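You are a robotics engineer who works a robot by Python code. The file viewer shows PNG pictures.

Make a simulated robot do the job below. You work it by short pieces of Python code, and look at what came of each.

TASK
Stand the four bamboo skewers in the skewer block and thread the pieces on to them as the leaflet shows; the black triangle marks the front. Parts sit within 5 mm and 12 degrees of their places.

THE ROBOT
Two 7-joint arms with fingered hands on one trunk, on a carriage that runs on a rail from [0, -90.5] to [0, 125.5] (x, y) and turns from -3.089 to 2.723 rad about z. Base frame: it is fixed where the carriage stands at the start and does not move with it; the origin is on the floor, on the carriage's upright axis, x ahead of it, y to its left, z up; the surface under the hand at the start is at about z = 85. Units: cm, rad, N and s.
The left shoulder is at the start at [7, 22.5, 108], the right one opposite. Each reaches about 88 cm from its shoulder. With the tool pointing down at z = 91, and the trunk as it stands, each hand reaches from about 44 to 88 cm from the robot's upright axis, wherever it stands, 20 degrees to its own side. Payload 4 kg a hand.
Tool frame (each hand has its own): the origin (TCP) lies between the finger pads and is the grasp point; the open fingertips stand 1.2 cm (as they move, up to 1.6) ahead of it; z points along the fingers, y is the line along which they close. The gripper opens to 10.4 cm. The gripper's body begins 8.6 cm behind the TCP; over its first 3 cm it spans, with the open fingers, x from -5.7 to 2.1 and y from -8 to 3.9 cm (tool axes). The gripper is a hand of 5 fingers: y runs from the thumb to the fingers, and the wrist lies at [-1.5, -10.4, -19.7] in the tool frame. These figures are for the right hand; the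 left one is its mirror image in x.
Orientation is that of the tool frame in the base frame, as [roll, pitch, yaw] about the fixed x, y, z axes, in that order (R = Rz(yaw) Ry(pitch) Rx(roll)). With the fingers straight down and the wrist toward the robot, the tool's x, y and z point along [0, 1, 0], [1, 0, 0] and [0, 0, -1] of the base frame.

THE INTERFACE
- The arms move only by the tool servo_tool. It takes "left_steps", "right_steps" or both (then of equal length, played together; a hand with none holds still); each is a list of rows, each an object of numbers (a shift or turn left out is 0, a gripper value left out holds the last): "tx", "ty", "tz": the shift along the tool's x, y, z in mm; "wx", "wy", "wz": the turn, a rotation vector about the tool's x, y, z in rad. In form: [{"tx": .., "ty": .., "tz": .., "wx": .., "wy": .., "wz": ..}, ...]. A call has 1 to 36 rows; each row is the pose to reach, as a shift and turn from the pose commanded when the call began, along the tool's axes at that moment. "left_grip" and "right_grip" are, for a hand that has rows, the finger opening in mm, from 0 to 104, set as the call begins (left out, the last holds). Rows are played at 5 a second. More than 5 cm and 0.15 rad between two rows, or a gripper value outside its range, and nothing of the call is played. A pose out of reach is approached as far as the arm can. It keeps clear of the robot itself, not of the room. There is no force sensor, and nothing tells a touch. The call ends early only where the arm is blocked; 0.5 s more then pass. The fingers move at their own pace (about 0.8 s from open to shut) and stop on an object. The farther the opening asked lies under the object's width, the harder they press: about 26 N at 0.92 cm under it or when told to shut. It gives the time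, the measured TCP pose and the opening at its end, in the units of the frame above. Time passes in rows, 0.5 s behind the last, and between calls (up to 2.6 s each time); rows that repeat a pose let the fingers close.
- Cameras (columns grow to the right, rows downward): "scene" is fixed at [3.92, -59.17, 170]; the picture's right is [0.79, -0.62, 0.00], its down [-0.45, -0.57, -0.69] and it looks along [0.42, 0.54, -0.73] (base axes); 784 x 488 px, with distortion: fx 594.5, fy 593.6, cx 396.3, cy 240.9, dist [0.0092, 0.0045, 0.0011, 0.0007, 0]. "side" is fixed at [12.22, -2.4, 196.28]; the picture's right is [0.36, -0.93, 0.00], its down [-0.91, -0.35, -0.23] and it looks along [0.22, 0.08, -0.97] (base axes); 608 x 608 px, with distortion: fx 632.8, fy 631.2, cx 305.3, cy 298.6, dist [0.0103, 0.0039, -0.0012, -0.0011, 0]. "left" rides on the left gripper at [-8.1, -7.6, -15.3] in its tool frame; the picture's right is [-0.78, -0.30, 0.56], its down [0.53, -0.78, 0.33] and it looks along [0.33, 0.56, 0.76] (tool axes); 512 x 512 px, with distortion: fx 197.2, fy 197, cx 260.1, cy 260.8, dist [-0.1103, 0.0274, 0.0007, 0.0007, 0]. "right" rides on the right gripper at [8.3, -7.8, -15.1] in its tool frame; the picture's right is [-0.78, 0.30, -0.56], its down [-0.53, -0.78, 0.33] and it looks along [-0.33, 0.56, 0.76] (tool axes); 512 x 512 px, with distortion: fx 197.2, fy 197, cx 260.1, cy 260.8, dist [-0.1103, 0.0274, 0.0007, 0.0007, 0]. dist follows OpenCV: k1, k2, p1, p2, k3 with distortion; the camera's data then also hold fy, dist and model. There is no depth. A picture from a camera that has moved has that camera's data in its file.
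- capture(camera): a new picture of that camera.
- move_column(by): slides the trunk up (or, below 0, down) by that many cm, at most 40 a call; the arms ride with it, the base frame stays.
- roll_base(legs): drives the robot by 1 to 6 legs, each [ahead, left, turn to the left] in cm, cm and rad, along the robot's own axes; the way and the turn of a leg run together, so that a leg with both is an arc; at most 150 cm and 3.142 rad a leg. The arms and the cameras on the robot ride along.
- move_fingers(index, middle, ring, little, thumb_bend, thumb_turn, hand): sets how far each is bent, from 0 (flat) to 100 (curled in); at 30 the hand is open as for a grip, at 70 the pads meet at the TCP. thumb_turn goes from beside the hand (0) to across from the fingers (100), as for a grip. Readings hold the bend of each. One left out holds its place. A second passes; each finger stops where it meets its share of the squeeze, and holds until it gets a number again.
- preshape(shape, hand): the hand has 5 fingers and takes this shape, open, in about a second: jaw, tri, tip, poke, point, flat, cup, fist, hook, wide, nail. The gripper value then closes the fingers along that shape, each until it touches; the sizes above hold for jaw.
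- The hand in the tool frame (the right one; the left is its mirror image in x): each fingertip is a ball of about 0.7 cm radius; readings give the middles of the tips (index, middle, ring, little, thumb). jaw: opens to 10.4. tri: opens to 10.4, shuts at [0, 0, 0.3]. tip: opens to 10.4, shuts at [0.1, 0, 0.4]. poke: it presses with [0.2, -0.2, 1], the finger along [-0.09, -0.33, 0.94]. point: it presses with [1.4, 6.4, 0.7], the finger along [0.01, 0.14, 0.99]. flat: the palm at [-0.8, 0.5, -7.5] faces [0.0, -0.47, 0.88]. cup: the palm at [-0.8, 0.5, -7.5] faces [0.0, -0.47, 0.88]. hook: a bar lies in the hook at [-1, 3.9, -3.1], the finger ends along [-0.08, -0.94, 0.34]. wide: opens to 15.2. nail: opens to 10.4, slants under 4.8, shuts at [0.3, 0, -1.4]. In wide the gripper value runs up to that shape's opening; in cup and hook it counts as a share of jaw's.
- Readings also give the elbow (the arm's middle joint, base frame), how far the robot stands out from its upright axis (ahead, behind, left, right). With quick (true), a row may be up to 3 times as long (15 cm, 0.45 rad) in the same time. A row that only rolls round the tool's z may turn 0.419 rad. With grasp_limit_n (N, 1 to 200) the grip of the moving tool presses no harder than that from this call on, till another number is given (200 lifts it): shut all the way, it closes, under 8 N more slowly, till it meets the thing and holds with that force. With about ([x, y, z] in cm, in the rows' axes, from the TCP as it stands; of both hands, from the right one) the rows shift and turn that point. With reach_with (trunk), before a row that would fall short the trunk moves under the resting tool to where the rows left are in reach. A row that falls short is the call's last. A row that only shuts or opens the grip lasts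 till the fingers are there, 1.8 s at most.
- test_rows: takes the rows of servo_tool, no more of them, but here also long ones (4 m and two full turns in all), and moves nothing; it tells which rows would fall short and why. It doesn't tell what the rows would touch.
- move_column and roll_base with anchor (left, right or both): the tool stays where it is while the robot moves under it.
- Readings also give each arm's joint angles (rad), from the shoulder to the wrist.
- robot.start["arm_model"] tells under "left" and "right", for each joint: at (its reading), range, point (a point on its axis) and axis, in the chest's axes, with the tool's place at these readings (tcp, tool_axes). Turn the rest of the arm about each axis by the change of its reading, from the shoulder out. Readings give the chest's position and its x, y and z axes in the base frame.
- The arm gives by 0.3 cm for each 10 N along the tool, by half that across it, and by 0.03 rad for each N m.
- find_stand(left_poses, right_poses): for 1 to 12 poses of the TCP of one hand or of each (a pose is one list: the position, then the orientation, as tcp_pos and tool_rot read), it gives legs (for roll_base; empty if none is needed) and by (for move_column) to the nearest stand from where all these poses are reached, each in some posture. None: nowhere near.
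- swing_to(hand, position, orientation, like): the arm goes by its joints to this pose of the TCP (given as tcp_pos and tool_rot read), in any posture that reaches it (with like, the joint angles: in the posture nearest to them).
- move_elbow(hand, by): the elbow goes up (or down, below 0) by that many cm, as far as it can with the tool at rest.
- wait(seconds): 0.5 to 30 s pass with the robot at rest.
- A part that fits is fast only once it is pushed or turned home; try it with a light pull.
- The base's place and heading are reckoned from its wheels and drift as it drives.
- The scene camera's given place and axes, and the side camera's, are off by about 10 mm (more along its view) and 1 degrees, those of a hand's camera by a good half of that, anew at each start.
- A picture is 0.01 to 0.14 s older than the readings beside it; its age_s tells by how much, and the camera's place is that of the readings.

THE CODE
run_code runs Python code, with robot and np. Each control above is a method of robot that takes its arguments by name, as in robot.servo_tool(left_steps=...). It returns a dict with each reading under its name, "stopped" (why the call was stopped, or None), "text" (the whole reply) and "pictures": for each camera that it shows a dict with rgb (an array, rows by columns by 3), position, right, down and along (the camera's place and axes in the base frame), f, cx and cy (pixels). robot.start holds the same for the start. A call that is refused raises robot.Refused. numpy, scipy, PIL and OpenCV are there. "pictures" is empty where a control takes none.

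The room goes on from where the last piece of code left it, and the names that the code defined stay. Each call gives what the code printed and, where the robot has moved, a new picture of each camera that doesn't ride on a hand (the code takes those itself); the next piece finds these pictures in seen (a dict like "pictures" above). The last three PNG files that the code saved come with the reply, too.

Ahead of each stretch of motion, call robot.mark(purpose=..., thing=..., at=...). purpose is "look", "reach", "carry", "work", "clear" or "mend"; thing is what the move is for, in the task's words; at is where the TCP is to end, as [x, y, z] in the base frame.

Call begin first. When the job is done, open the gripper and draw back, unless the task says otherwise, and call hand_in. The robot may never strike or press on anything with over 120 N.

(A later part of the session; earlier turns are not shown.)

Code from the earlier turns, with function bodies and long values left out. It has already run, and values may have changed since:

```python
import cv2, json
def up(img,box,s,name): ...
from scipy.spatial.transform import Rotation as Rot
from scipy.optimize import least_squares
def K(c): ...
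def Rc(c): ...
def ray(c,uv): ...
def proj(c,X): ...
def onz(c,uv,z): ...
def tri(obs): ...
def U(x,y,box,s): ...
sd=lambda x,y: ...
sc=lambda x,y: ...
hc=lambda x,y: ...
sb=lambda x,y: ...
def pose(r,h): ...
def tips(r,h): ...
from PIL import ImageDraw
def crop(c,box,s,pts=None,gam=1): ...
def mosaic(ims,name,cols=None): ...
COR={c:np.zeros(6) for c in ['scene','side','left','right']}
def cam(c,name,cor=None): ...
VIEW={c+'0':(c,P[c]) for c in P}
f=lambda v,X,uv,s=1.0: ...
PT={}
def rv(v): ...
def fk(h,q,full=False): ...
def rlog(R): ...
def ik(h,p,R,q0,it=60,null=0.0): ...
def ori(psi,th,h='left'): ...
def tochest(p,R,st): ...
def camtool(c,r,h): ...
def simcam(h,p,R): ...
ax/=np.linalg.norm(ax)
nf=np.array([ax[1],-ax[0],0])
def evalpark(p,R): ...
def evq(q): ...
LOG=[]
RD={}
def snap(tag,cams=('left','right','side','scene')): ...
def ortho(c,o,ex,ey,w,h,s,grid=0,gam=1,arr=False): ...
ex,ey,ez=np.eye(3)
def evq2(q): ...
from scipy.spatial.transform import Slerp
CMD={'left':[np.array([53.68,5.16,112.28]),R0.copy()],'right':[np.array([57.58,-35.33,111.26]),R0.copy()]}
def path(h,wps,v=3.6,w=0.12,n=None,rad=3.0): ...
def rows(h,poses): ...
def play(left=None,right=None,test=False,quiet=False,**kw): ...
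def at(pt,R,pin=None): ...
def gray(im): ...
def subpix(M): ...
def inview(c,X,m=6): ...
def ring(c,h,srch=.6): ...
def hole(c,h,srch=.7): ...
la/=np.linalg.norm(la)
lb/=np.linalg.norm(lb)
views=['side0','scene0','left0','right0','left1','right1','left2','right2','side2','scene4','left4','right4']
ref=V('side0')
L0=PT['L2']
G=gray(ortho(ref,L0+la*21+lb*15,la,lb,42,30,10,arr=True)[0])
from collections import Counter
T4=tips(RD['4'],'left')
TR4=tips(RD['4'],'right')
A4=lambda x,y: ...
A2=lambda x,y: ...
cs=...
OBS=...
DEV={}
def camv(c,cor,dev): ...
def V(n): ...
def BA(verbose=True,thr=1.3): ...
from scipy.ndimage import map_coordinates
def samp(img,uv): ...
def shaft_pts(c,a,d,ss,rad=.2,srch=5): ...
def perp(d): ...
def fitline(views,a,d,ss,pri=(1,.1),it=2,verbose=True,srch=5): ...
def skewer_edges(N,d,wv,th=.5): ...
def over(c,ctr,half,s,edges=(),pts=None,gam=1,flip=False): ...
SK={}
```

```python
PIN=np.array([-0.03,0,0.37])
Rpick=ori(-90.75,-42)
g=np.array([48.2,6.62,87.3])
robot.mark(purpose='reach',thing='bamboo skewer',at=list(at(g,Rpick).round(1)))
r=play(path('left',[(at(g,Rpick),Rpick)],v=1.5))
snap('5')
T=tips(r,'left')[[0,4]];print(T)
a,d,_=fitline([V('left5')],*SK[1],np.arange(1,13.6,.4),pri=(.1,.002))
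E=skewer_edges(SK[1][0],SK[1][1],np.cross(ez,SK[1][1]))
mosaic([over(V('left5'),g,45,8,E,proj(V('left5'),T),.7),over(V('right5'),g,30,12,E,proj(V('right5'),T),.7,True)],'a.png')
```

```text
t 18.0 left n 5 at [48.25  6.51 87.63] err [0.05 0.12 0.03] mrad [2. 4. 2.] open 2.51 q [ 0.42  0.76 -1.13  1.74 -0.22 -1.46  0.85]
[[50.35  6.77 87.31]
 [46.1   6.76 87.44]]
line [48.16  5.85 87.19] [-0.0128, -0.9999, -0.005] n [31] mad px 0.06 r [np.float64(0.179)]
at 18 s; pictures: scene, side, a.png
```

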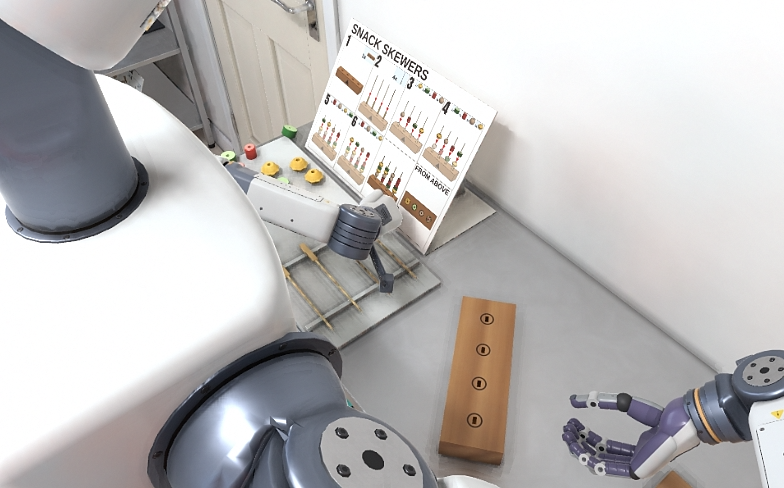

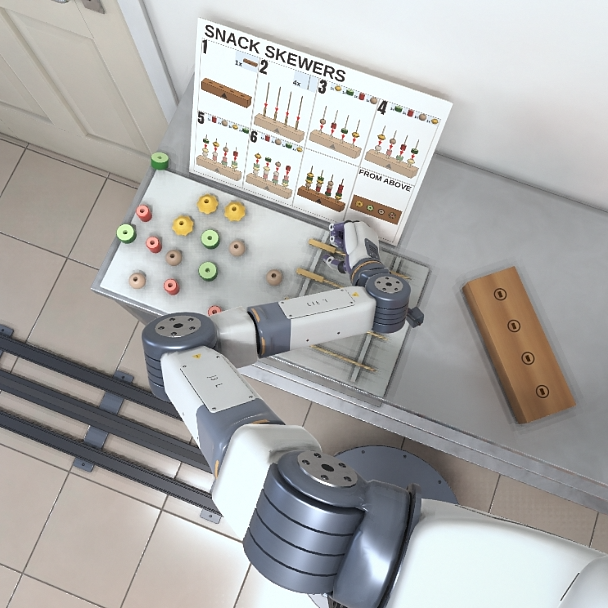

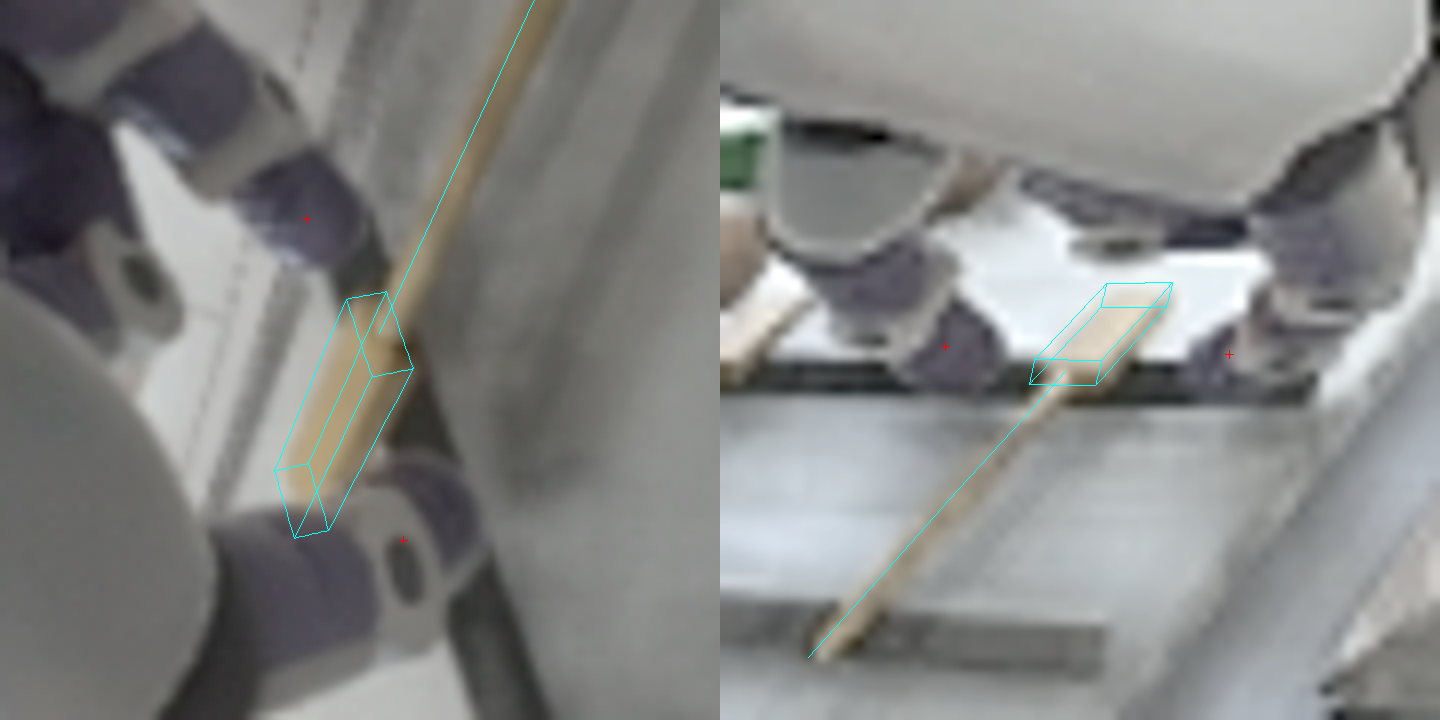

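```python
p,R=CMD['left']; p=p+[-0.02,0,-0.14]
r=play([(p,R)],left_grip=16); print(r['left_fingertips'])
r=play([(p,R)],left_grip=0,grasp_limit_n=15); print(r['left_fingertips'])
snap('6')
T=tips(r,'left')[[0,4]];print(T)
a,d,_=fitline([V('left6'),V('right6')],*SK[1],np.arange(1,13.6,.4))
mosaic([over(V('left6'),g,45,8,E,proj(V('left6'),T),.7),over(V('right6'),g,30,12,E,proj(V('right6'),T),.7,True)],'a.png')
```

```text
t 18.6 left n 1 at [48.1   6.51 87.58] err [-0.08  0.12  0.12] mrad [1. 4. 0.] open 1.78 q [ 0.41  0.76 -1.13  1.74 -0.22 -1.45  0.85]
[[-0.1, 1.08, 0.32], [0.94, -0.39, -4.84], [2.47, -0.75, -5.61], [3.55, -0.77, -6.27], [-0.1, -1.33, 0.19]]
t 20.1 left n 1 at [48.11  6.5  87.59] err [-0.07  0.11  0.13] mrad [1. 4. 0.] open 0.35 q [ 0.41  0.76 -1.13  1.74 -0.22 -1.45  0.85]
[[-0.14, 0.91, 0.42], [0.93, -0.31, -5.33], [2.5, -0.7, -6.05], [3.61, -0.84, -6.68], [-0.02, -0.92, 0.31]]
[[49.02  6.67 87.18]
 [47.19  6.7  87.35]]
line [48.37  5.85 87.32] [-0.0394, -0.9991, -0.0125] n [32, 29] mad px 0.06 r [np.float64(0.182), np.float64(0.281)]
at 20 s; pictures: scene, side, a.png
```

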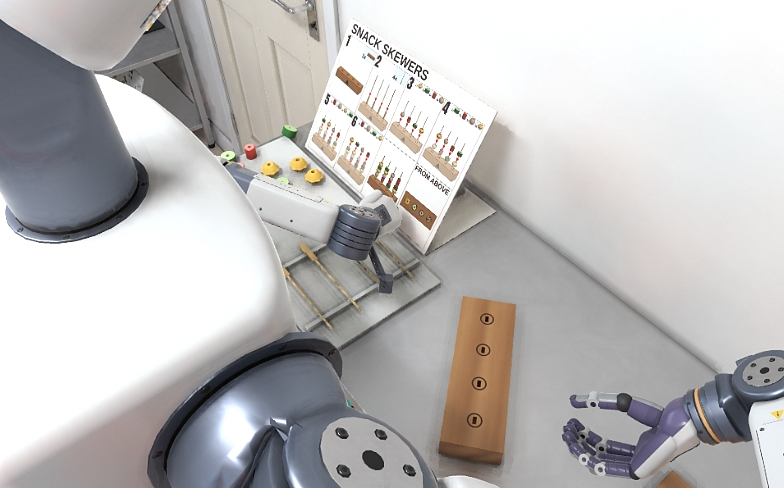

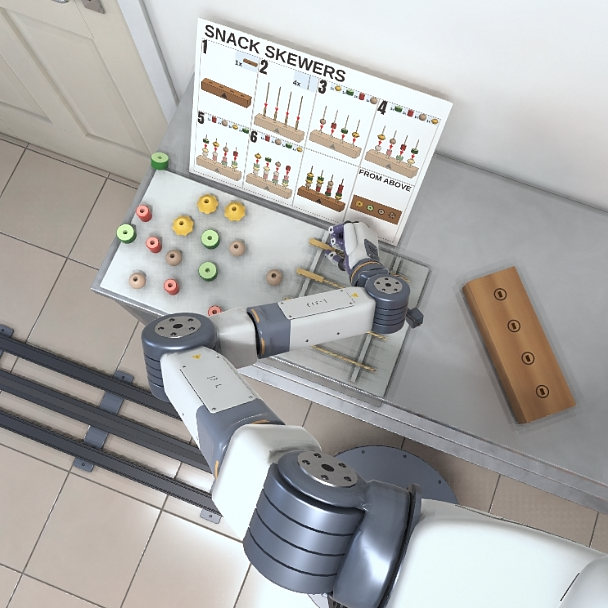

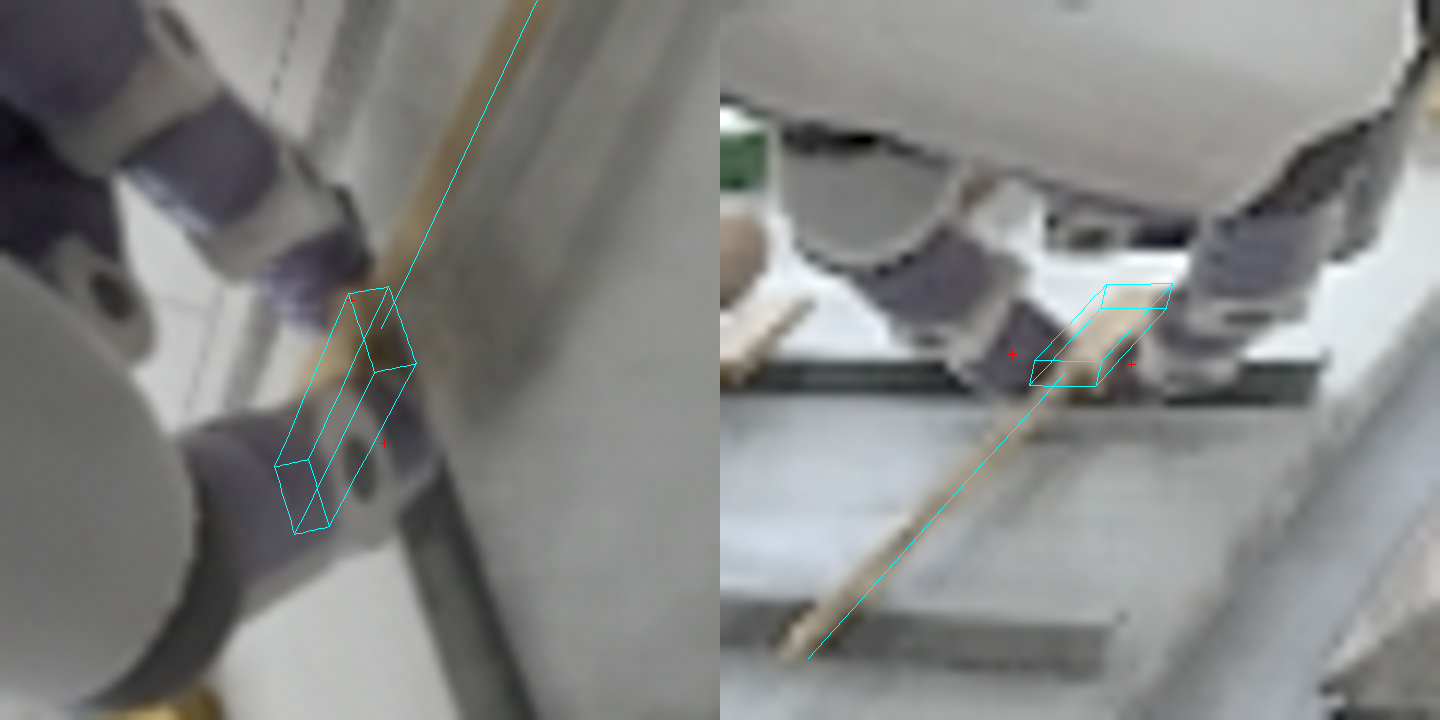

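```python
mosaic([over(V('left5'),g,24,14,gam=.7),over(V('left6'),g,24,14,gam=.7),over(V('right5'),g,16,21,flip=True),over(V('right6'),g,16,21,flip=True)],'a.png',2)
mosaic([over(V('side5'),g,24,14),over(V('side6'),g,24,14)],'b.png',2)
print(LOG[-2]['text'])
```

```text
time_s: 18.6
left_tcp_pos: [48.1, 6.51, 87.58]
left_tool_rot: [-3.136, -0.734, 1.554]
left_opening: 1.78
left_shape: tip
left_bend: [68.0, 93.0, 95.0, 97.0, 63.0, 100.0]
left_fingertips: [[-0.1, 1.08, 0.32], [0.94, -0.39, -4.84], [2.47, -0.75, -5.61], [3.55, -0.77, -6.27], [-0.1, -1.33, 0.19]]
left_joint angles: [0.415, 0.761, -1.133, 1.742, -0.22, -1.454, 0.855]
left_elbow: [18.3, 17.51, 113.53]
right_tcp_pos: [42.51, -46.46, 100.48]
right_tool_rot: [-1.844, 0.516, 0.248]
right_opening: 1.98
right_shape: jaw
right_bend: [63.0, 62.0, 62.0, 62.0, 63.0, 100.0]
right_fingertips: [[0.62, 1.67, 0.37], [-1.14, 1.7, 0.33], [-2.64, 1.85, -0.1], [-4.25, 1.96, -1.31], [-0.06, -1.68, 0.3]]
right_joint angles: [0.942, 0.904, -1.307, 1.45, -1.155, 1.569, -1.213]
right_elbow: [25.48, -75.11, 124.13]
left joints allow a turn about the tool's z of: [4.014, -2.793]
trunk travel left (down, up): [-86.5, 7.5]
robot x, y, heading: [0.14, -26.87, 0.002]
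stands out: [58.4, 22.8, 174.3, 85.7]
chest position: [-0.0, -26.79, 137.14]
chest axes: [[1.0, 0.0002, 0.0], [-0.0002, 1.0, -0.0001], [0.0, 0.0001, 1.0]]
at 20 s; pictures: a.png, b.png
```

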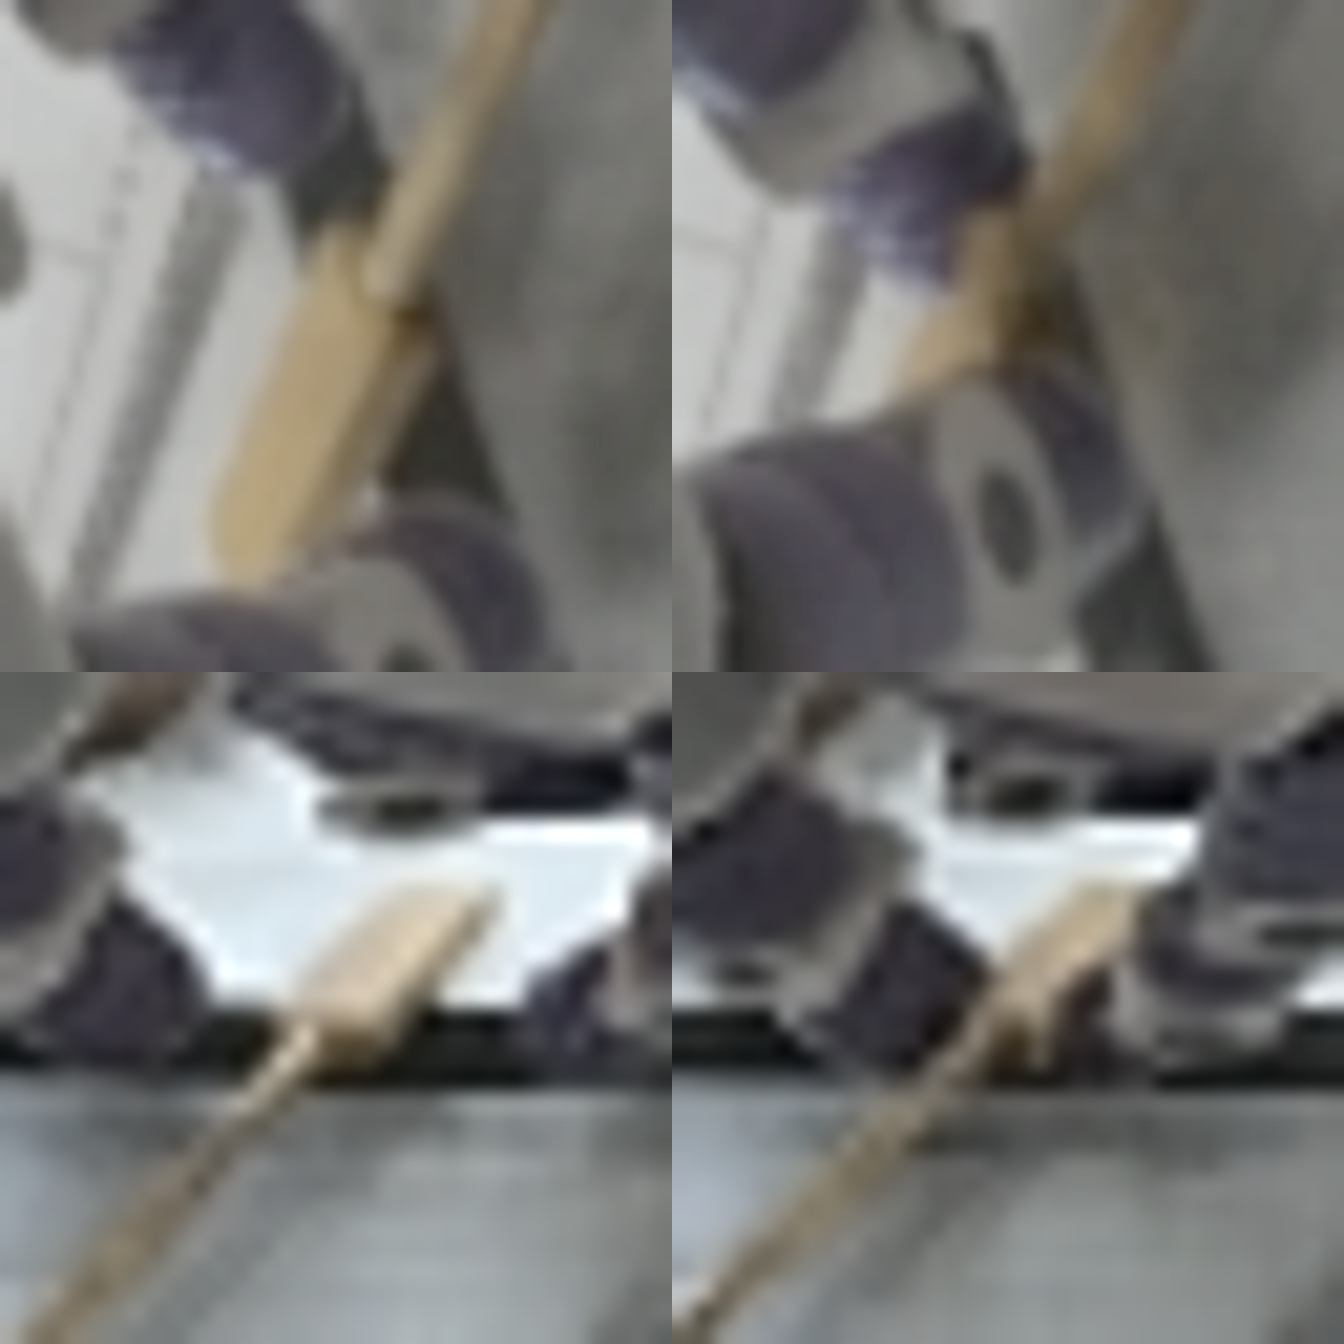

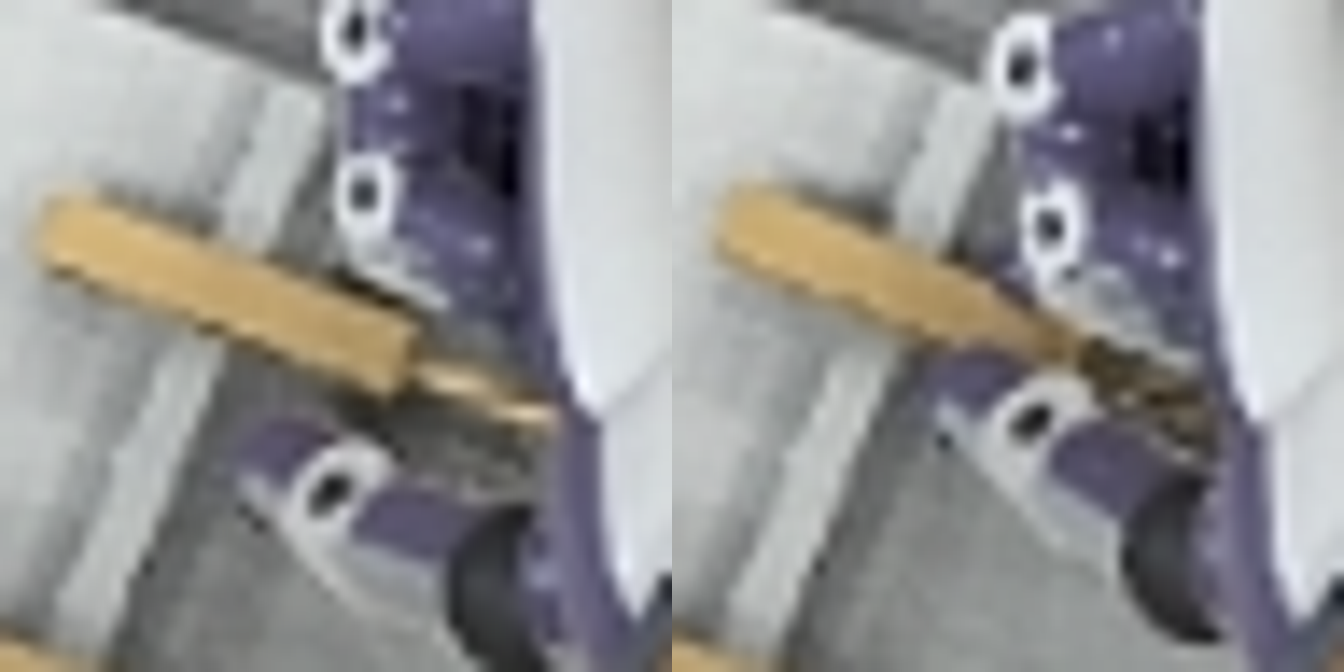

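```python
robot.mark(purpose='carry',thing='bamboo skewer',at=[50.1,-24.3,91.3])
p,R=CMD['left']
r=play(path('left',[(p+[0,-1.,4],R)],v=1.8)); print(r['left_fingertips'])
snap('7')
g7=g+[0,-1,3.9]
a,d,_=fitline([V('left7'),V('right7'),V('scene7')],a+[0,-1,4],d,np.arange(1,13.6,.4))
E=skewer_edges(a,d,np.cross(ez,d))
mosaic([over(V('left7'),g7,40,8,E,gam=.7),over(V('right7'),g7,24,14,E,flip=True),over(V('side7'),g7,24,14,E),over(V('right7'),g7,24,14,flip=True)],'a.png',2)
```

```text
t 21.3 left n 4 at [48.2   5.46 91.59] err [0.02 0.07 0.13] mrad [1. 4. 0.] open 0.36 q [ 0.44  0.78 -1.1   1.86 -0.18 -1.55  0.79]
[[-0.14, 0.91, 0.42], [0.89, -0.23, -5.81], [2.55, -0.41, -6.59], [3.68, -0.48, -7.1], [-0.01, -0.98, 0.29]]
line [48.28  4.85 91.31] [-0.0364, -0.999, -0.0252] n [32, 32, 27] mad px 0.15 r [np.float64(0.167), np.float64(0.248), np.float64(0.228)]
at 21 s; pictures: scene, side, a.png
```

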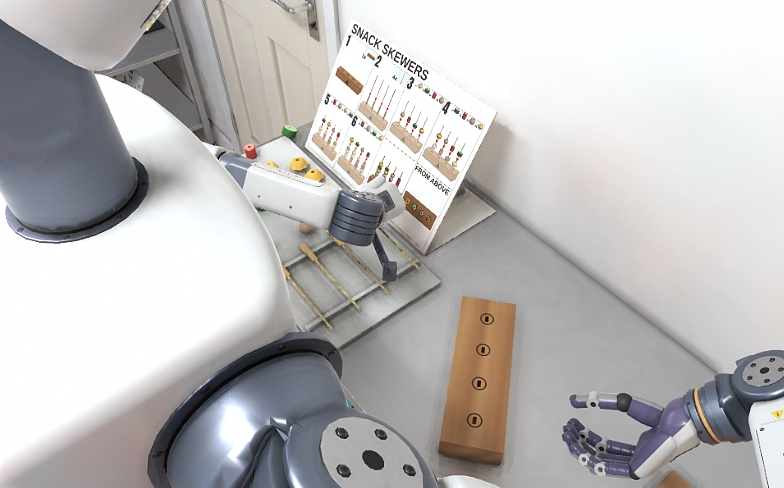

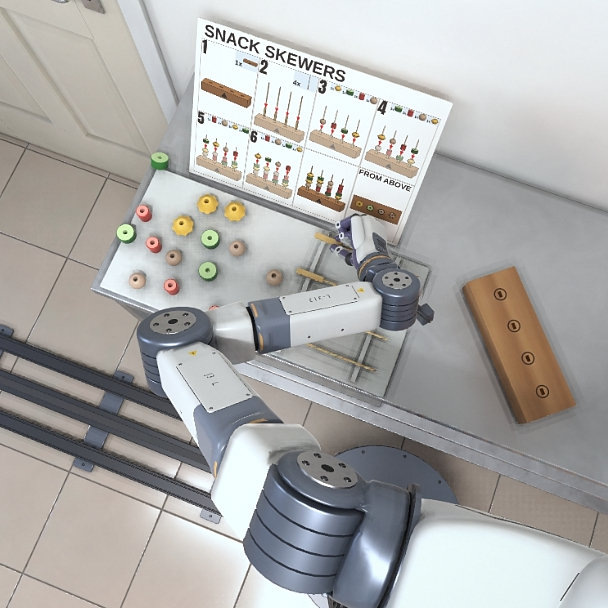

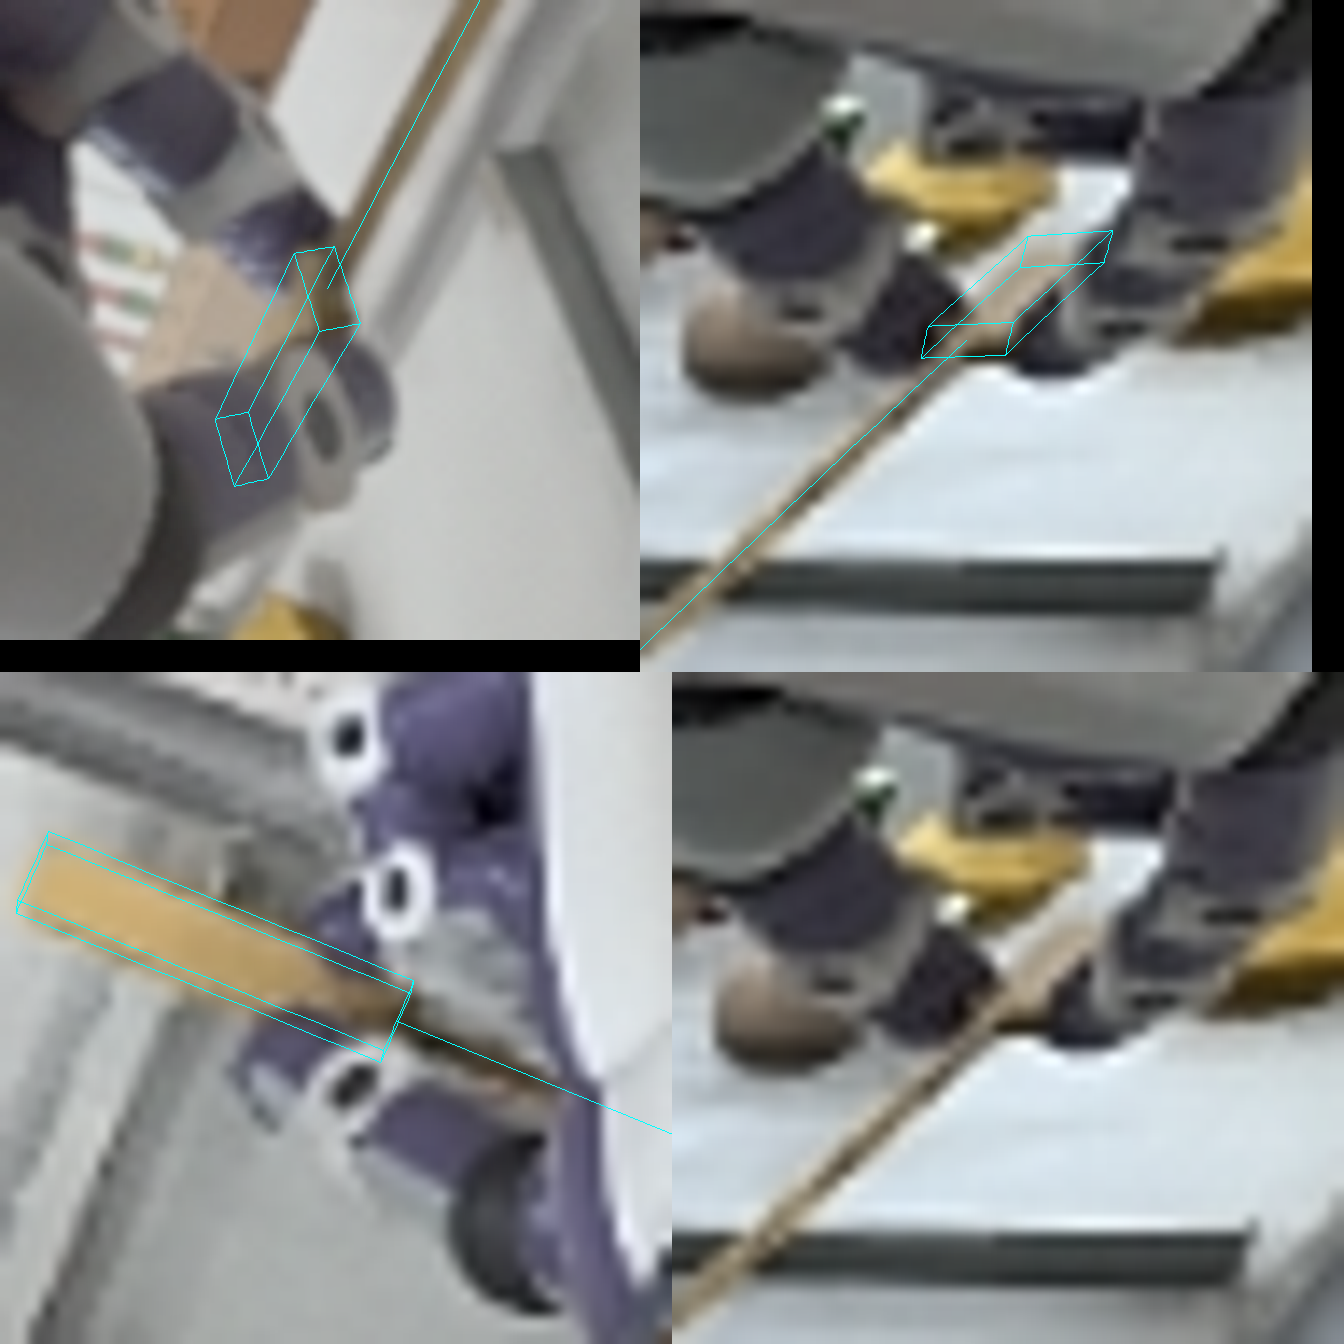

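```python
H=np.array([PT['H%d'%i] for i in (4,3,2,1)]); ax=(H[3]-H[0]); ax[2]=0; ax/=np.linalg.norm(ax); nf=np.array([ax[1],-ax[0],0]); Bc=H.mean(0)
print(np.degrees(np.arctan2(ax[1],ax[0])))
def upright(Nt,dt,wt,slot,gap,yaw=0):
    """tool pose that stands the held skewer (shoulder Nt, axis dt, width wt in tool) over the slot"""
    wt=wt-dt*(wt@dt); wt/=np.linalg.norm(wt); w=rv([0,0,yaw])@ax
    R=np.array([w,ez,np.cross(w,ez)]).T@np.array([wt,dt,np.cross(wt,dt)])
    return slot+ez*(5+gap)-R@Nt,R
p,R=pose(r,'left'); Nt=R.T@(a-p); dt=R.T@d; wt=ey.copy(); print(Nt,dt)
pt,Rt=upright(Nt,dt,wt,H[3],.8)
p0,R0_=CMD['left']
mid=Slerp([0,1],Rot.from_matrix([R0_,Rt]))(0.88).as_matrix()
pl=path('left',[(pt+[-.3,2.5,2.5],mid),(pt,Rt,1.5)])
print(len(pl),play(pl,test=True))
for p,R in pl: print(p.round(1),(p+R@(Nt-5*dt)).round(1),(p+R@(Nt+15*dt)).round(1))
```

```text
39.914136272845184
[-0.64  0.09 -0.2 ] [-0.76 -0.02 -0.65]
17 every row is in reach
left fingertips at the last pose, as now bent (base frame): [[50.8, -23.8, 94.9], [46.6, -20.4, 98.2], [45.4, -19.3, 97.5], [44.5, -18.4, 96.9], [49.3, -24.9, 94.9]]
[48.2  4.7 91.6] [48.4  9.1 91.3] [ 48.  -10.9  91.5]
[48.3  2.8 92. ] [48.4  7.2 91.3] [ 48.6 -12.7  93.4]
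[48.4  0.8 92.5] [48.4  5.  91.3] [ 49.2 -14.5  95.5]
[48.5 -1.3 92.9] [48.4  2.8 91.4] [ 49.8 -16.2  97.5]
[48.6 -3.4 93.4] [48.4  0.5 91.4] [ 50.2 -17.7  99.5]
[48.7 -5.5 93.9] [48.4 -1.8 91.5] [ 50.6 -19.  101.5]
[48.9 -7.5 94.3] [48.5 -4.2 91.5] [ 50.9 -20.1 103.4]
[49.  -9.6 94.8] [48.6 -6.6 91.7] [ 51.2 -21.1 105.2]
[ 49.1 -11.7  95.3] [48.7 -9.  91.8] [ 51.3 -21.9 106.9]
[ 49.2 -13.8  95.7] [ 48.8 -11.5  92. ] [ 51.3 -22.7 108.4]
[ 49.3 -15.9  96.2] [ 49.  -14.   92.2] [ 51.3 -23.3 109.8]
[ 49.4 -17.9  96.6] [ 49.2 -16.5  92.5] [ 51.2 -23.8 111. ]
[ 49.5 -20.   97.1] [ 49.4 -19.   92.8] [ 50.9 -24.3 112. ]
[ 49.6 -21.8  97.1] [ 49.6 -21.1  92.7] [ 50.7 -24.6 112.4]
[ 49.7 -22.9  96.2] [ 49.9 -22.6  91.8] [ 50.5 -24.5 111.7]
[ 49.9 -23.8  95.3] [ 50.1 -23.8  90.9] [ 50.2 -24.3 110.9]
[ 49.9 -24.2  95. ] [ 50.1 -24.3  90.6] [ 50.1 -24.3 110.6]
at 21 s; pictures: scene, side
```

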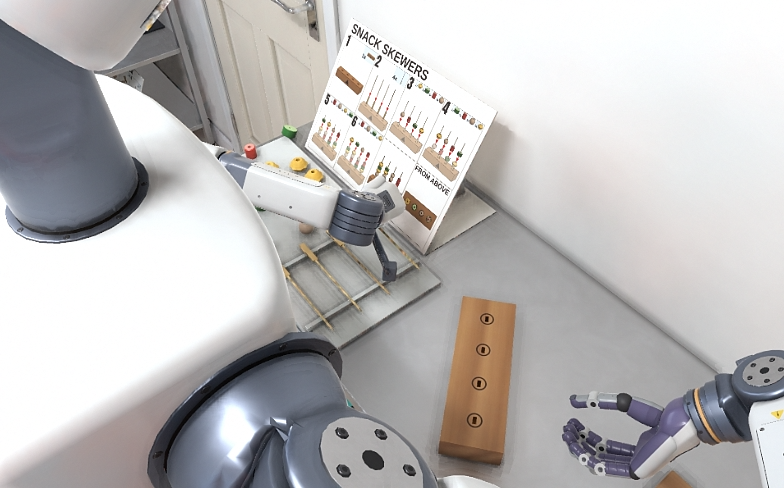

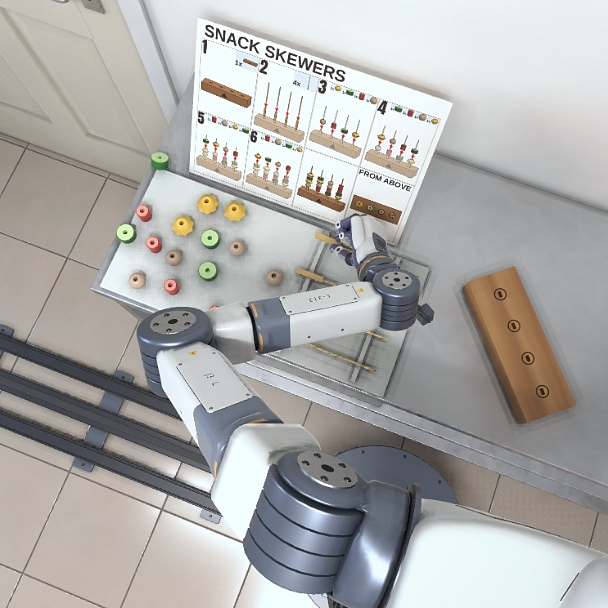

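```python
r=play(pl); print(r['left_fingertips'],r['left_elbow'],r['chest position'])
snap('8')
p,R=pose(r,'left')
a,d,_=fitline([V('left8'),V('right8'),V('scene8')],p+R@Nt,R@dt,np.arange(1,13.6,.4))
crop(V('left8'),(0,0,512,512),2).save('a.png');crop(V('right8'),(0,200,280,500),4).rotate(180).save('b.png')
E=skewer_edges(a,d,ax)
mosaic([over(V('left8'),a-3*d,40,8,E,gam=.7),over(V('right8'),a-3*d,32,10,E,flip=True),over(V('side8'),a-3*d,32,10,E),over(V('scene8'),a-3*d,32,10,E)],'c.png',2)
```

```text
t 25.0 left n 17 at [ 49.89 -24.06  95.  ] err [-0.01  0.1   0.03] mrad [ 2. -4.  1.] open 0.37 q [ 0.04  0.31 -0.77  1.91 -0.48 -0.99  2.02]
[[-0.14, 0.91, 0.42], [0.89, -0.23, -5.81], [2.55, -0.41, -6.59], [3.68, -0.48, -7.1], [-0.12, -1.06, 0.29]] [9.93, 4.56, 104.28] [-0.12, -26.86, 136.88]
line [ 50.2  -24.08  95.61] [0.0443, 0.0547, 0.9975] n [29, 31, 32] mad px 0.09 r [np.float64(0.178), np.float64(0.177), np.float64(0.22)]
at 25 s; pictures: scene, side, a.png, b.png, c.png
```

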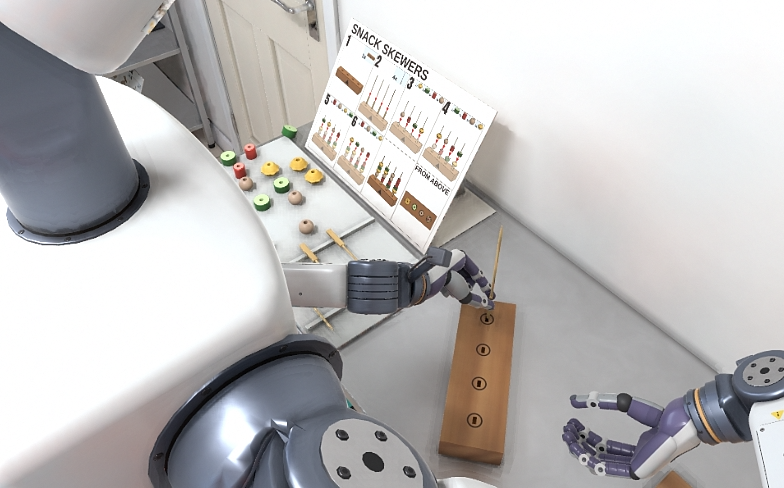

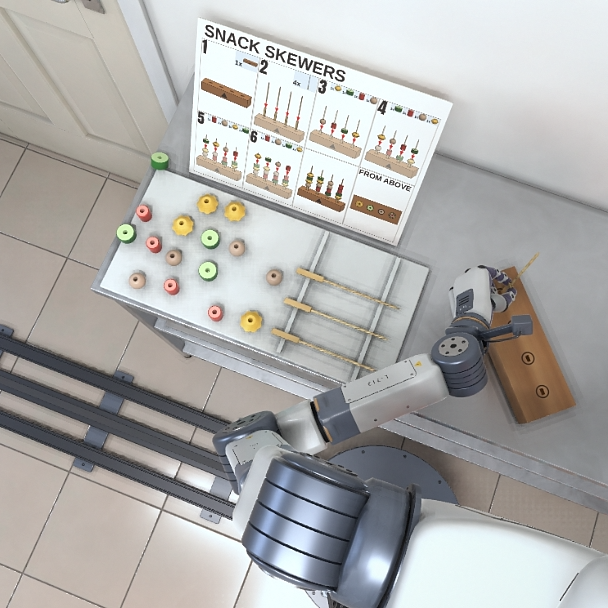

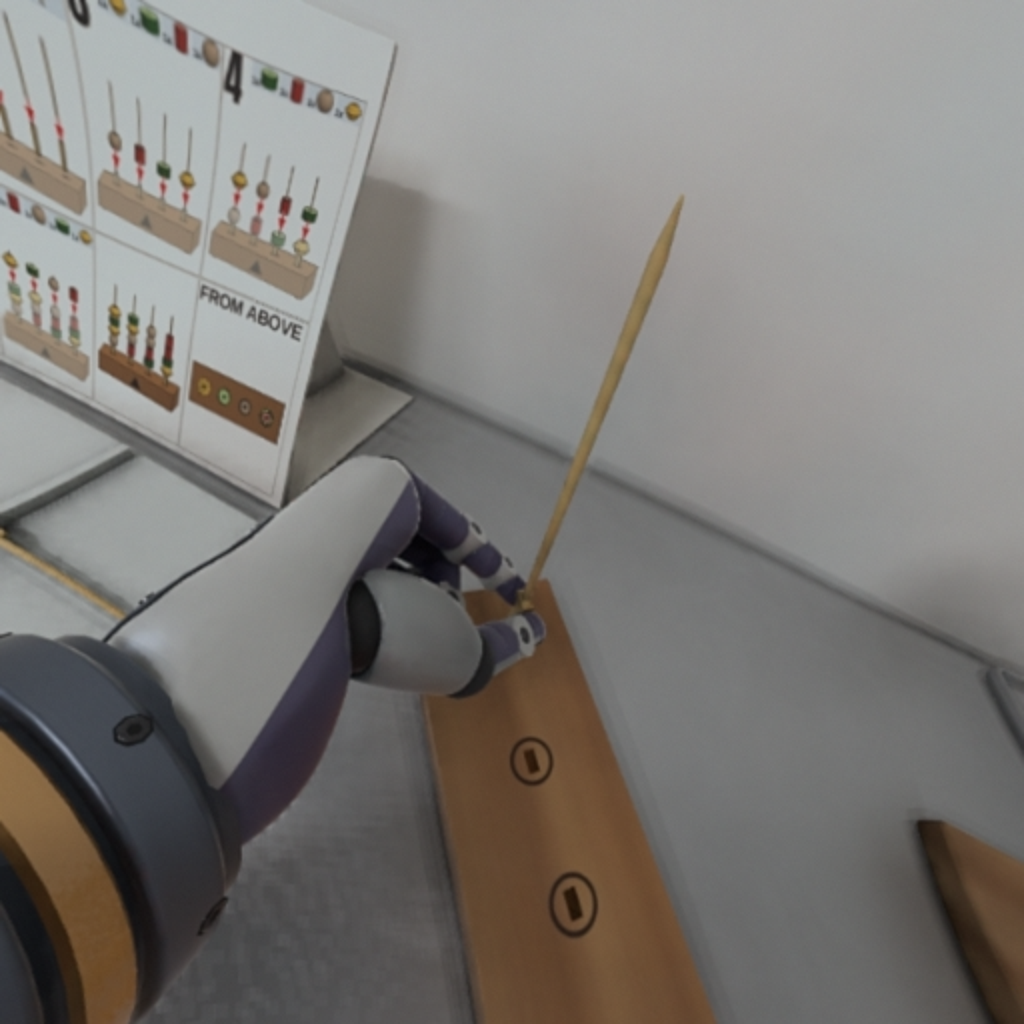

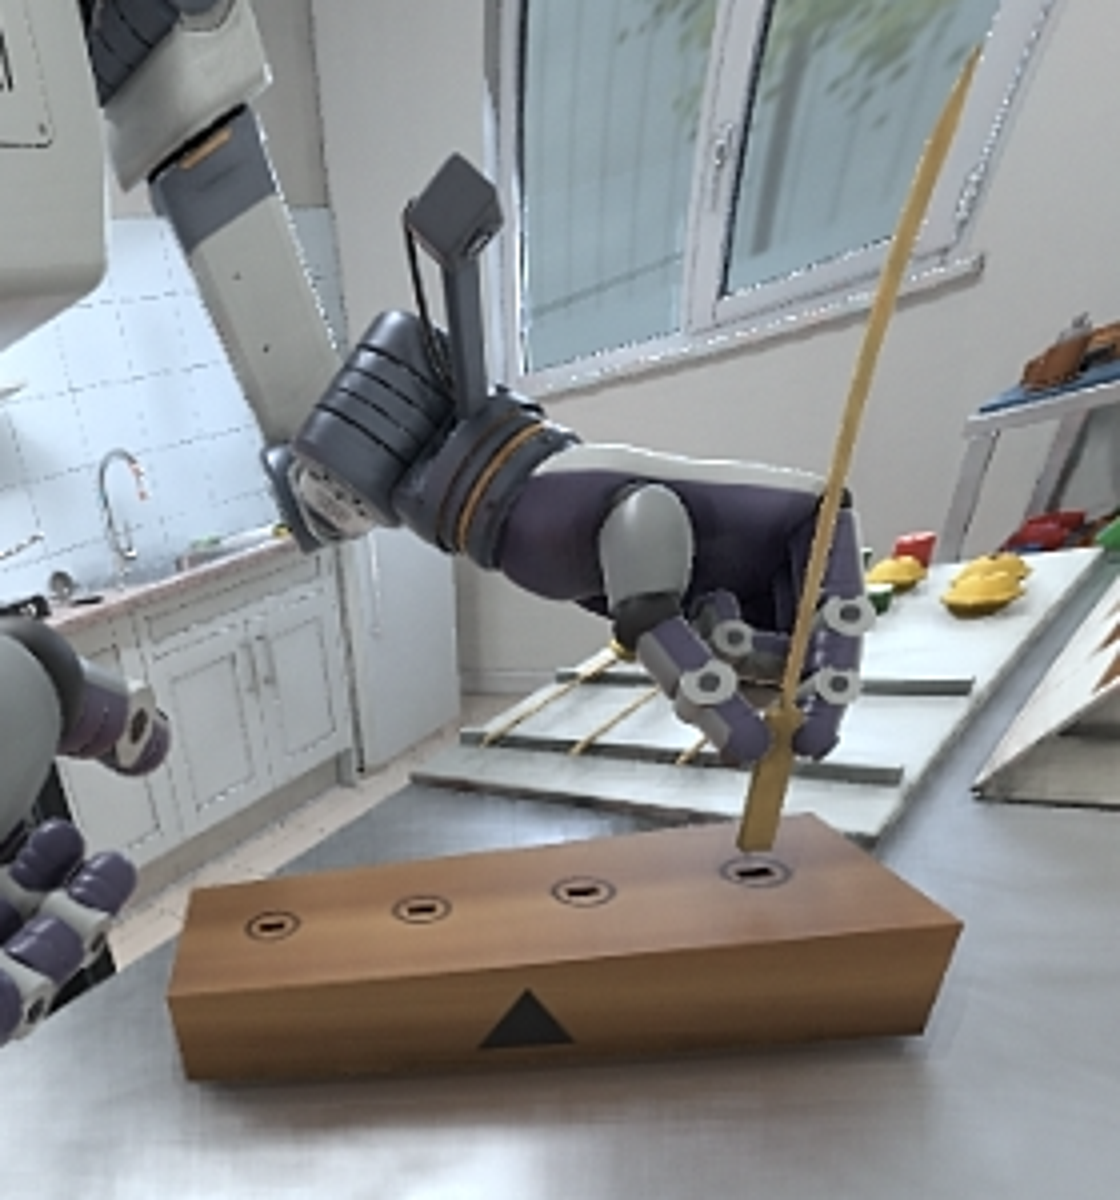

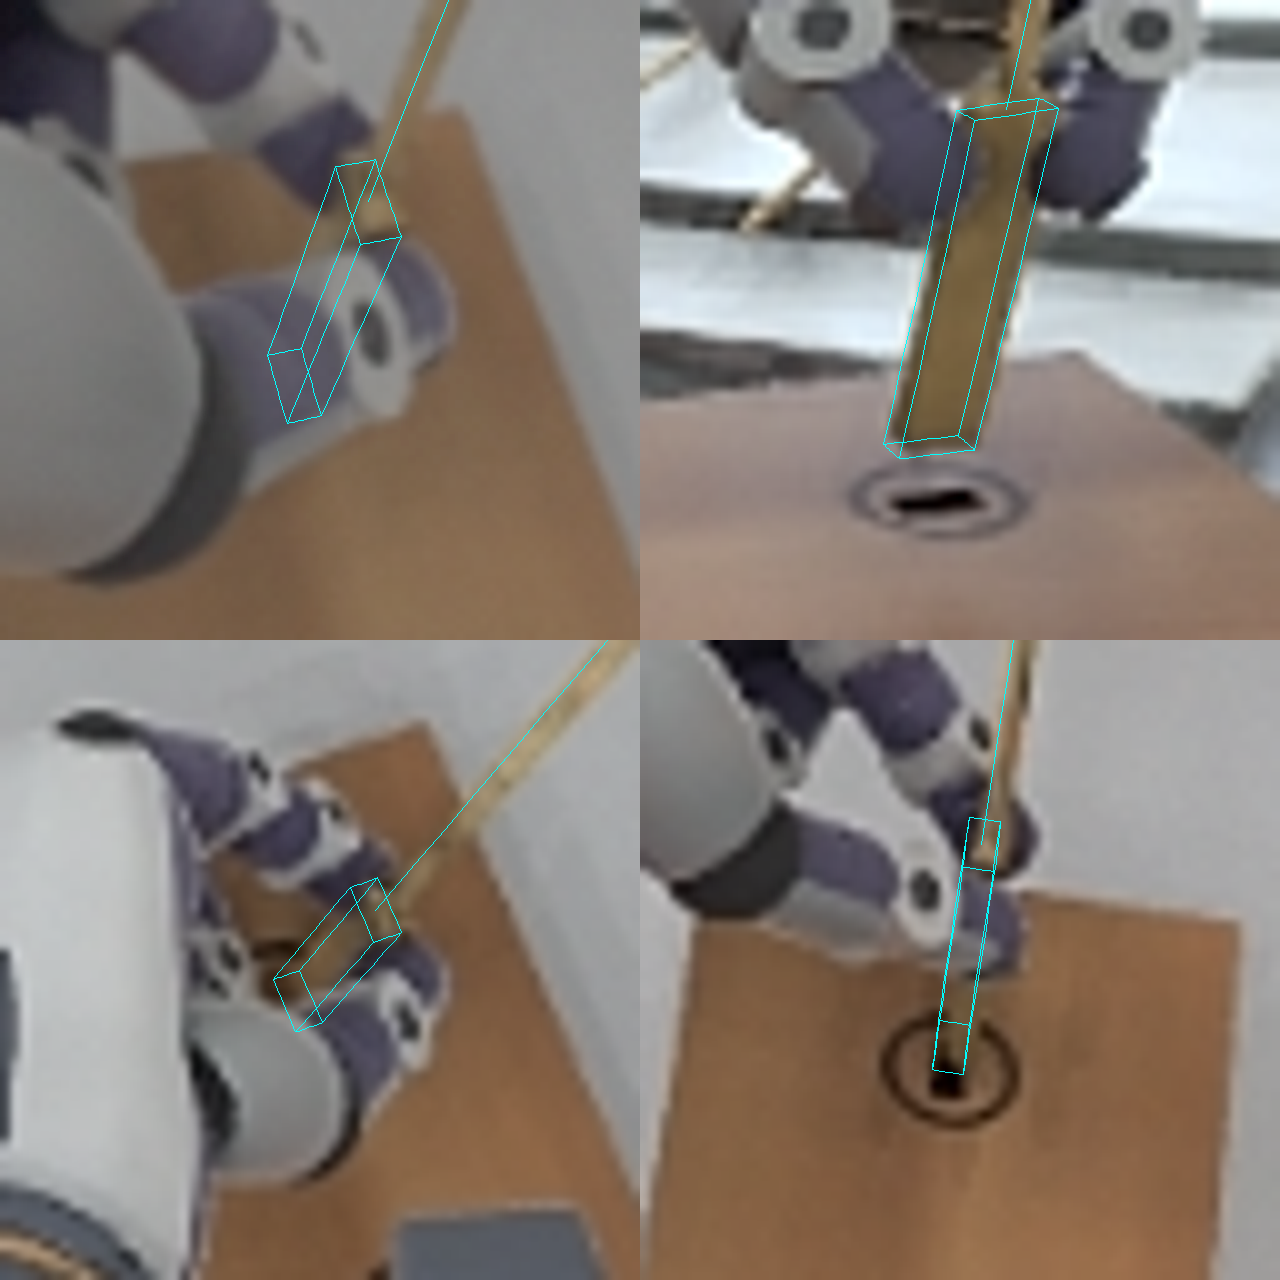

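```python
FE=[k for k in PT if k[0]=='F']
def leaf_obs(v,thr=.9):
    c=V(v); ref=V('side0'); out=[]
    for k in FE:
        X=PT[k]
        if not inview(c,X,15): continue
        Tm=cv2.GaussianBlur(gray(ortho(ref,X,la,lb,3,3,15,arr=True)[0]),(0,0),1.5)
        o=subpix(cv2.matchTemplate(cv2.GaussianBlur(gray(ortho(c,X,la,lb,4.2,4.2,15,arr=True)[0]),(0,0),1.5),Tm,cv2.TM_CCOEFF_NORMED))
        if o and o[2]>thr: out.append((v,k,proj(c,X+la*o[0]/15-lb*o[1]/15)[0],.3))
    return out
def ring_obs(v,thr=.66,skip=()):
    c=V(v); out=[]
    for i in range(1,5):
        if i in skip: continue
        o=ring(c,PT['H%d'%i],.5)
        if o and o[1]>thr: out.append((v,'H%d'%i,o[0],.12))
    return out
OBS+=leaf_obs('left8')+ring_obs('left8',.75)+ring_obs('right8')+ring_obs('scene8',.75)
BA(thr=3)
H=np.array([PT['H%d'%i] for i in (4,3,2,1)]);print(H)
for v in['left8','right8','scene8','side8']: print(v,[(o[1],(proj(V(v),PT[o[1]])[0]-o[2]).round(2).tolist()) for o in ring_obs(v)])
def uvw(x): return np.array([x@nf,x@ax,x[2]])
for vs in(['left8','right8','scene8','side8'],['left8','right8'],['scene8','right8']):
    a,d,_=fitline([V(v) for v in vs],a,d,np.arange(.8,13.6,.3)); print(vs,'end-slot (front,along,up)',uvw(a-5*d-H[3]),'lean deg',np.degrees(uvw(d)[:2]))
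```

```text
scene [ 0.02 -0.02 -0.63] [ 0.88 -0.11 -0.57] sd [0.15 0.2  0.11] [0.11 0.09 0.08]
side [-0.31 -0.51 -1.17] [-0.43 -0.04  0.  ] sd [0.2  0.24 0.1 ] [0.12 0.1  0.06]
left [ 0.21 -0.53  0.44] [-0.47  0.04  0.1 ] sd [0.06 0.06 0.06] [0.09 0.08 0.07]
right [0.91 0.07 0.06] [-0.3   0.22 -0.05] sd [0.07 0.07 0.08] [0.12 0.12 0.08]
right0 [0.17 0.02 0.01] [ 0.1 -0.8 -0.5]
left0 [-0.05  0.04  0.06] [ 0.5  0.1 -1.4]
left1 [-0.03  0.05 -0.07] [-0.6  0.8  0.5]
right1 [ 0.    0.   -0.05] [ 0.2 -0.3  0.4]
left2 [0.13 0.   0.07] [ 0.4 -1.3 -0.3]
right2 [0.01 0.03 0.03] [ 0.3  0.  -0.1]
right4 [ 0.01 -0.02  0.08] [ 0.8  0.4 -0.5]
left4 [-0.01 -0.07  0.02] [-0.5  0.1 -0.2]
left8 [ 0.03 -0.13 -0.07] [-0.2  0.4  0. ]
right8 [-0.02  0.01  0.01] [0.1 0.1 0.3]
rms 0.24095979232405035
   left0 [ 47.85  31.97 112.28] [-1.42 -2.65]
[[ 36.33 -35.83  89.77]
 [ 40.93 -31.99  89.78]
 [ 45.54 -28.13  89.77]
 [ 50.14 -24.28  89.78]]
left8 [('H2', [0.03, 0.02]), ('H3', [-0.01, -0.02])]
right8 [('H1', [0.02, 0.01]), ('H2', [-0.0, 0.01]), ('H3', [-0.05, -0.01]), ('H4', [0.04, -0.01])]
scene8 [('H1', [0.01, 0.01]), ('H2', [0.02, 0.04]), ('H3', [0.01, -0.0]), ('H4', [-0.0, -0.01])]
side8 [('H3', [0.02, 0.05]), ('H4', [0.0, 0.01])]
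line [ 50.19 -24.26  95.62] [0.0443, 0.0549, 0.9975] n [38, 42, 43, 27] mad px 0.07 r [np.float64(0.176), np.float64(0.184), np.float64(0.22), np.float64(0.23)]
['left8', 'right8', 'scene8', 'side8'] end-slot (front,along,up) [ 0.08 -0.3   0.86] lean deg [-0.78  3.96]
line [ 50.19 -24.26  95.62] [0.045, 0.0548, 0.9975] n [38, 42] mad px 0.04 r [np.float64(0.176), np.float64(0.184)]
['left8', 'right8'] end-slot (front,along,up) [ 0.08 -0.3   0.86] lean deg [-0.75  3.99]
line [ 50.19 -24.26  95.62] [0.0442, 0.0583, 0.9973] n [43, 42] mad px 0.04 r [np.float64(0.22), np.float64(0.184)]
['scene8', 'right8'] end-slot (front,along,up) [ 0.09 -0.31  0.86] lean deg [-0.94  4.09]
at 25 s; pictures: none, as the robot has not moved
```

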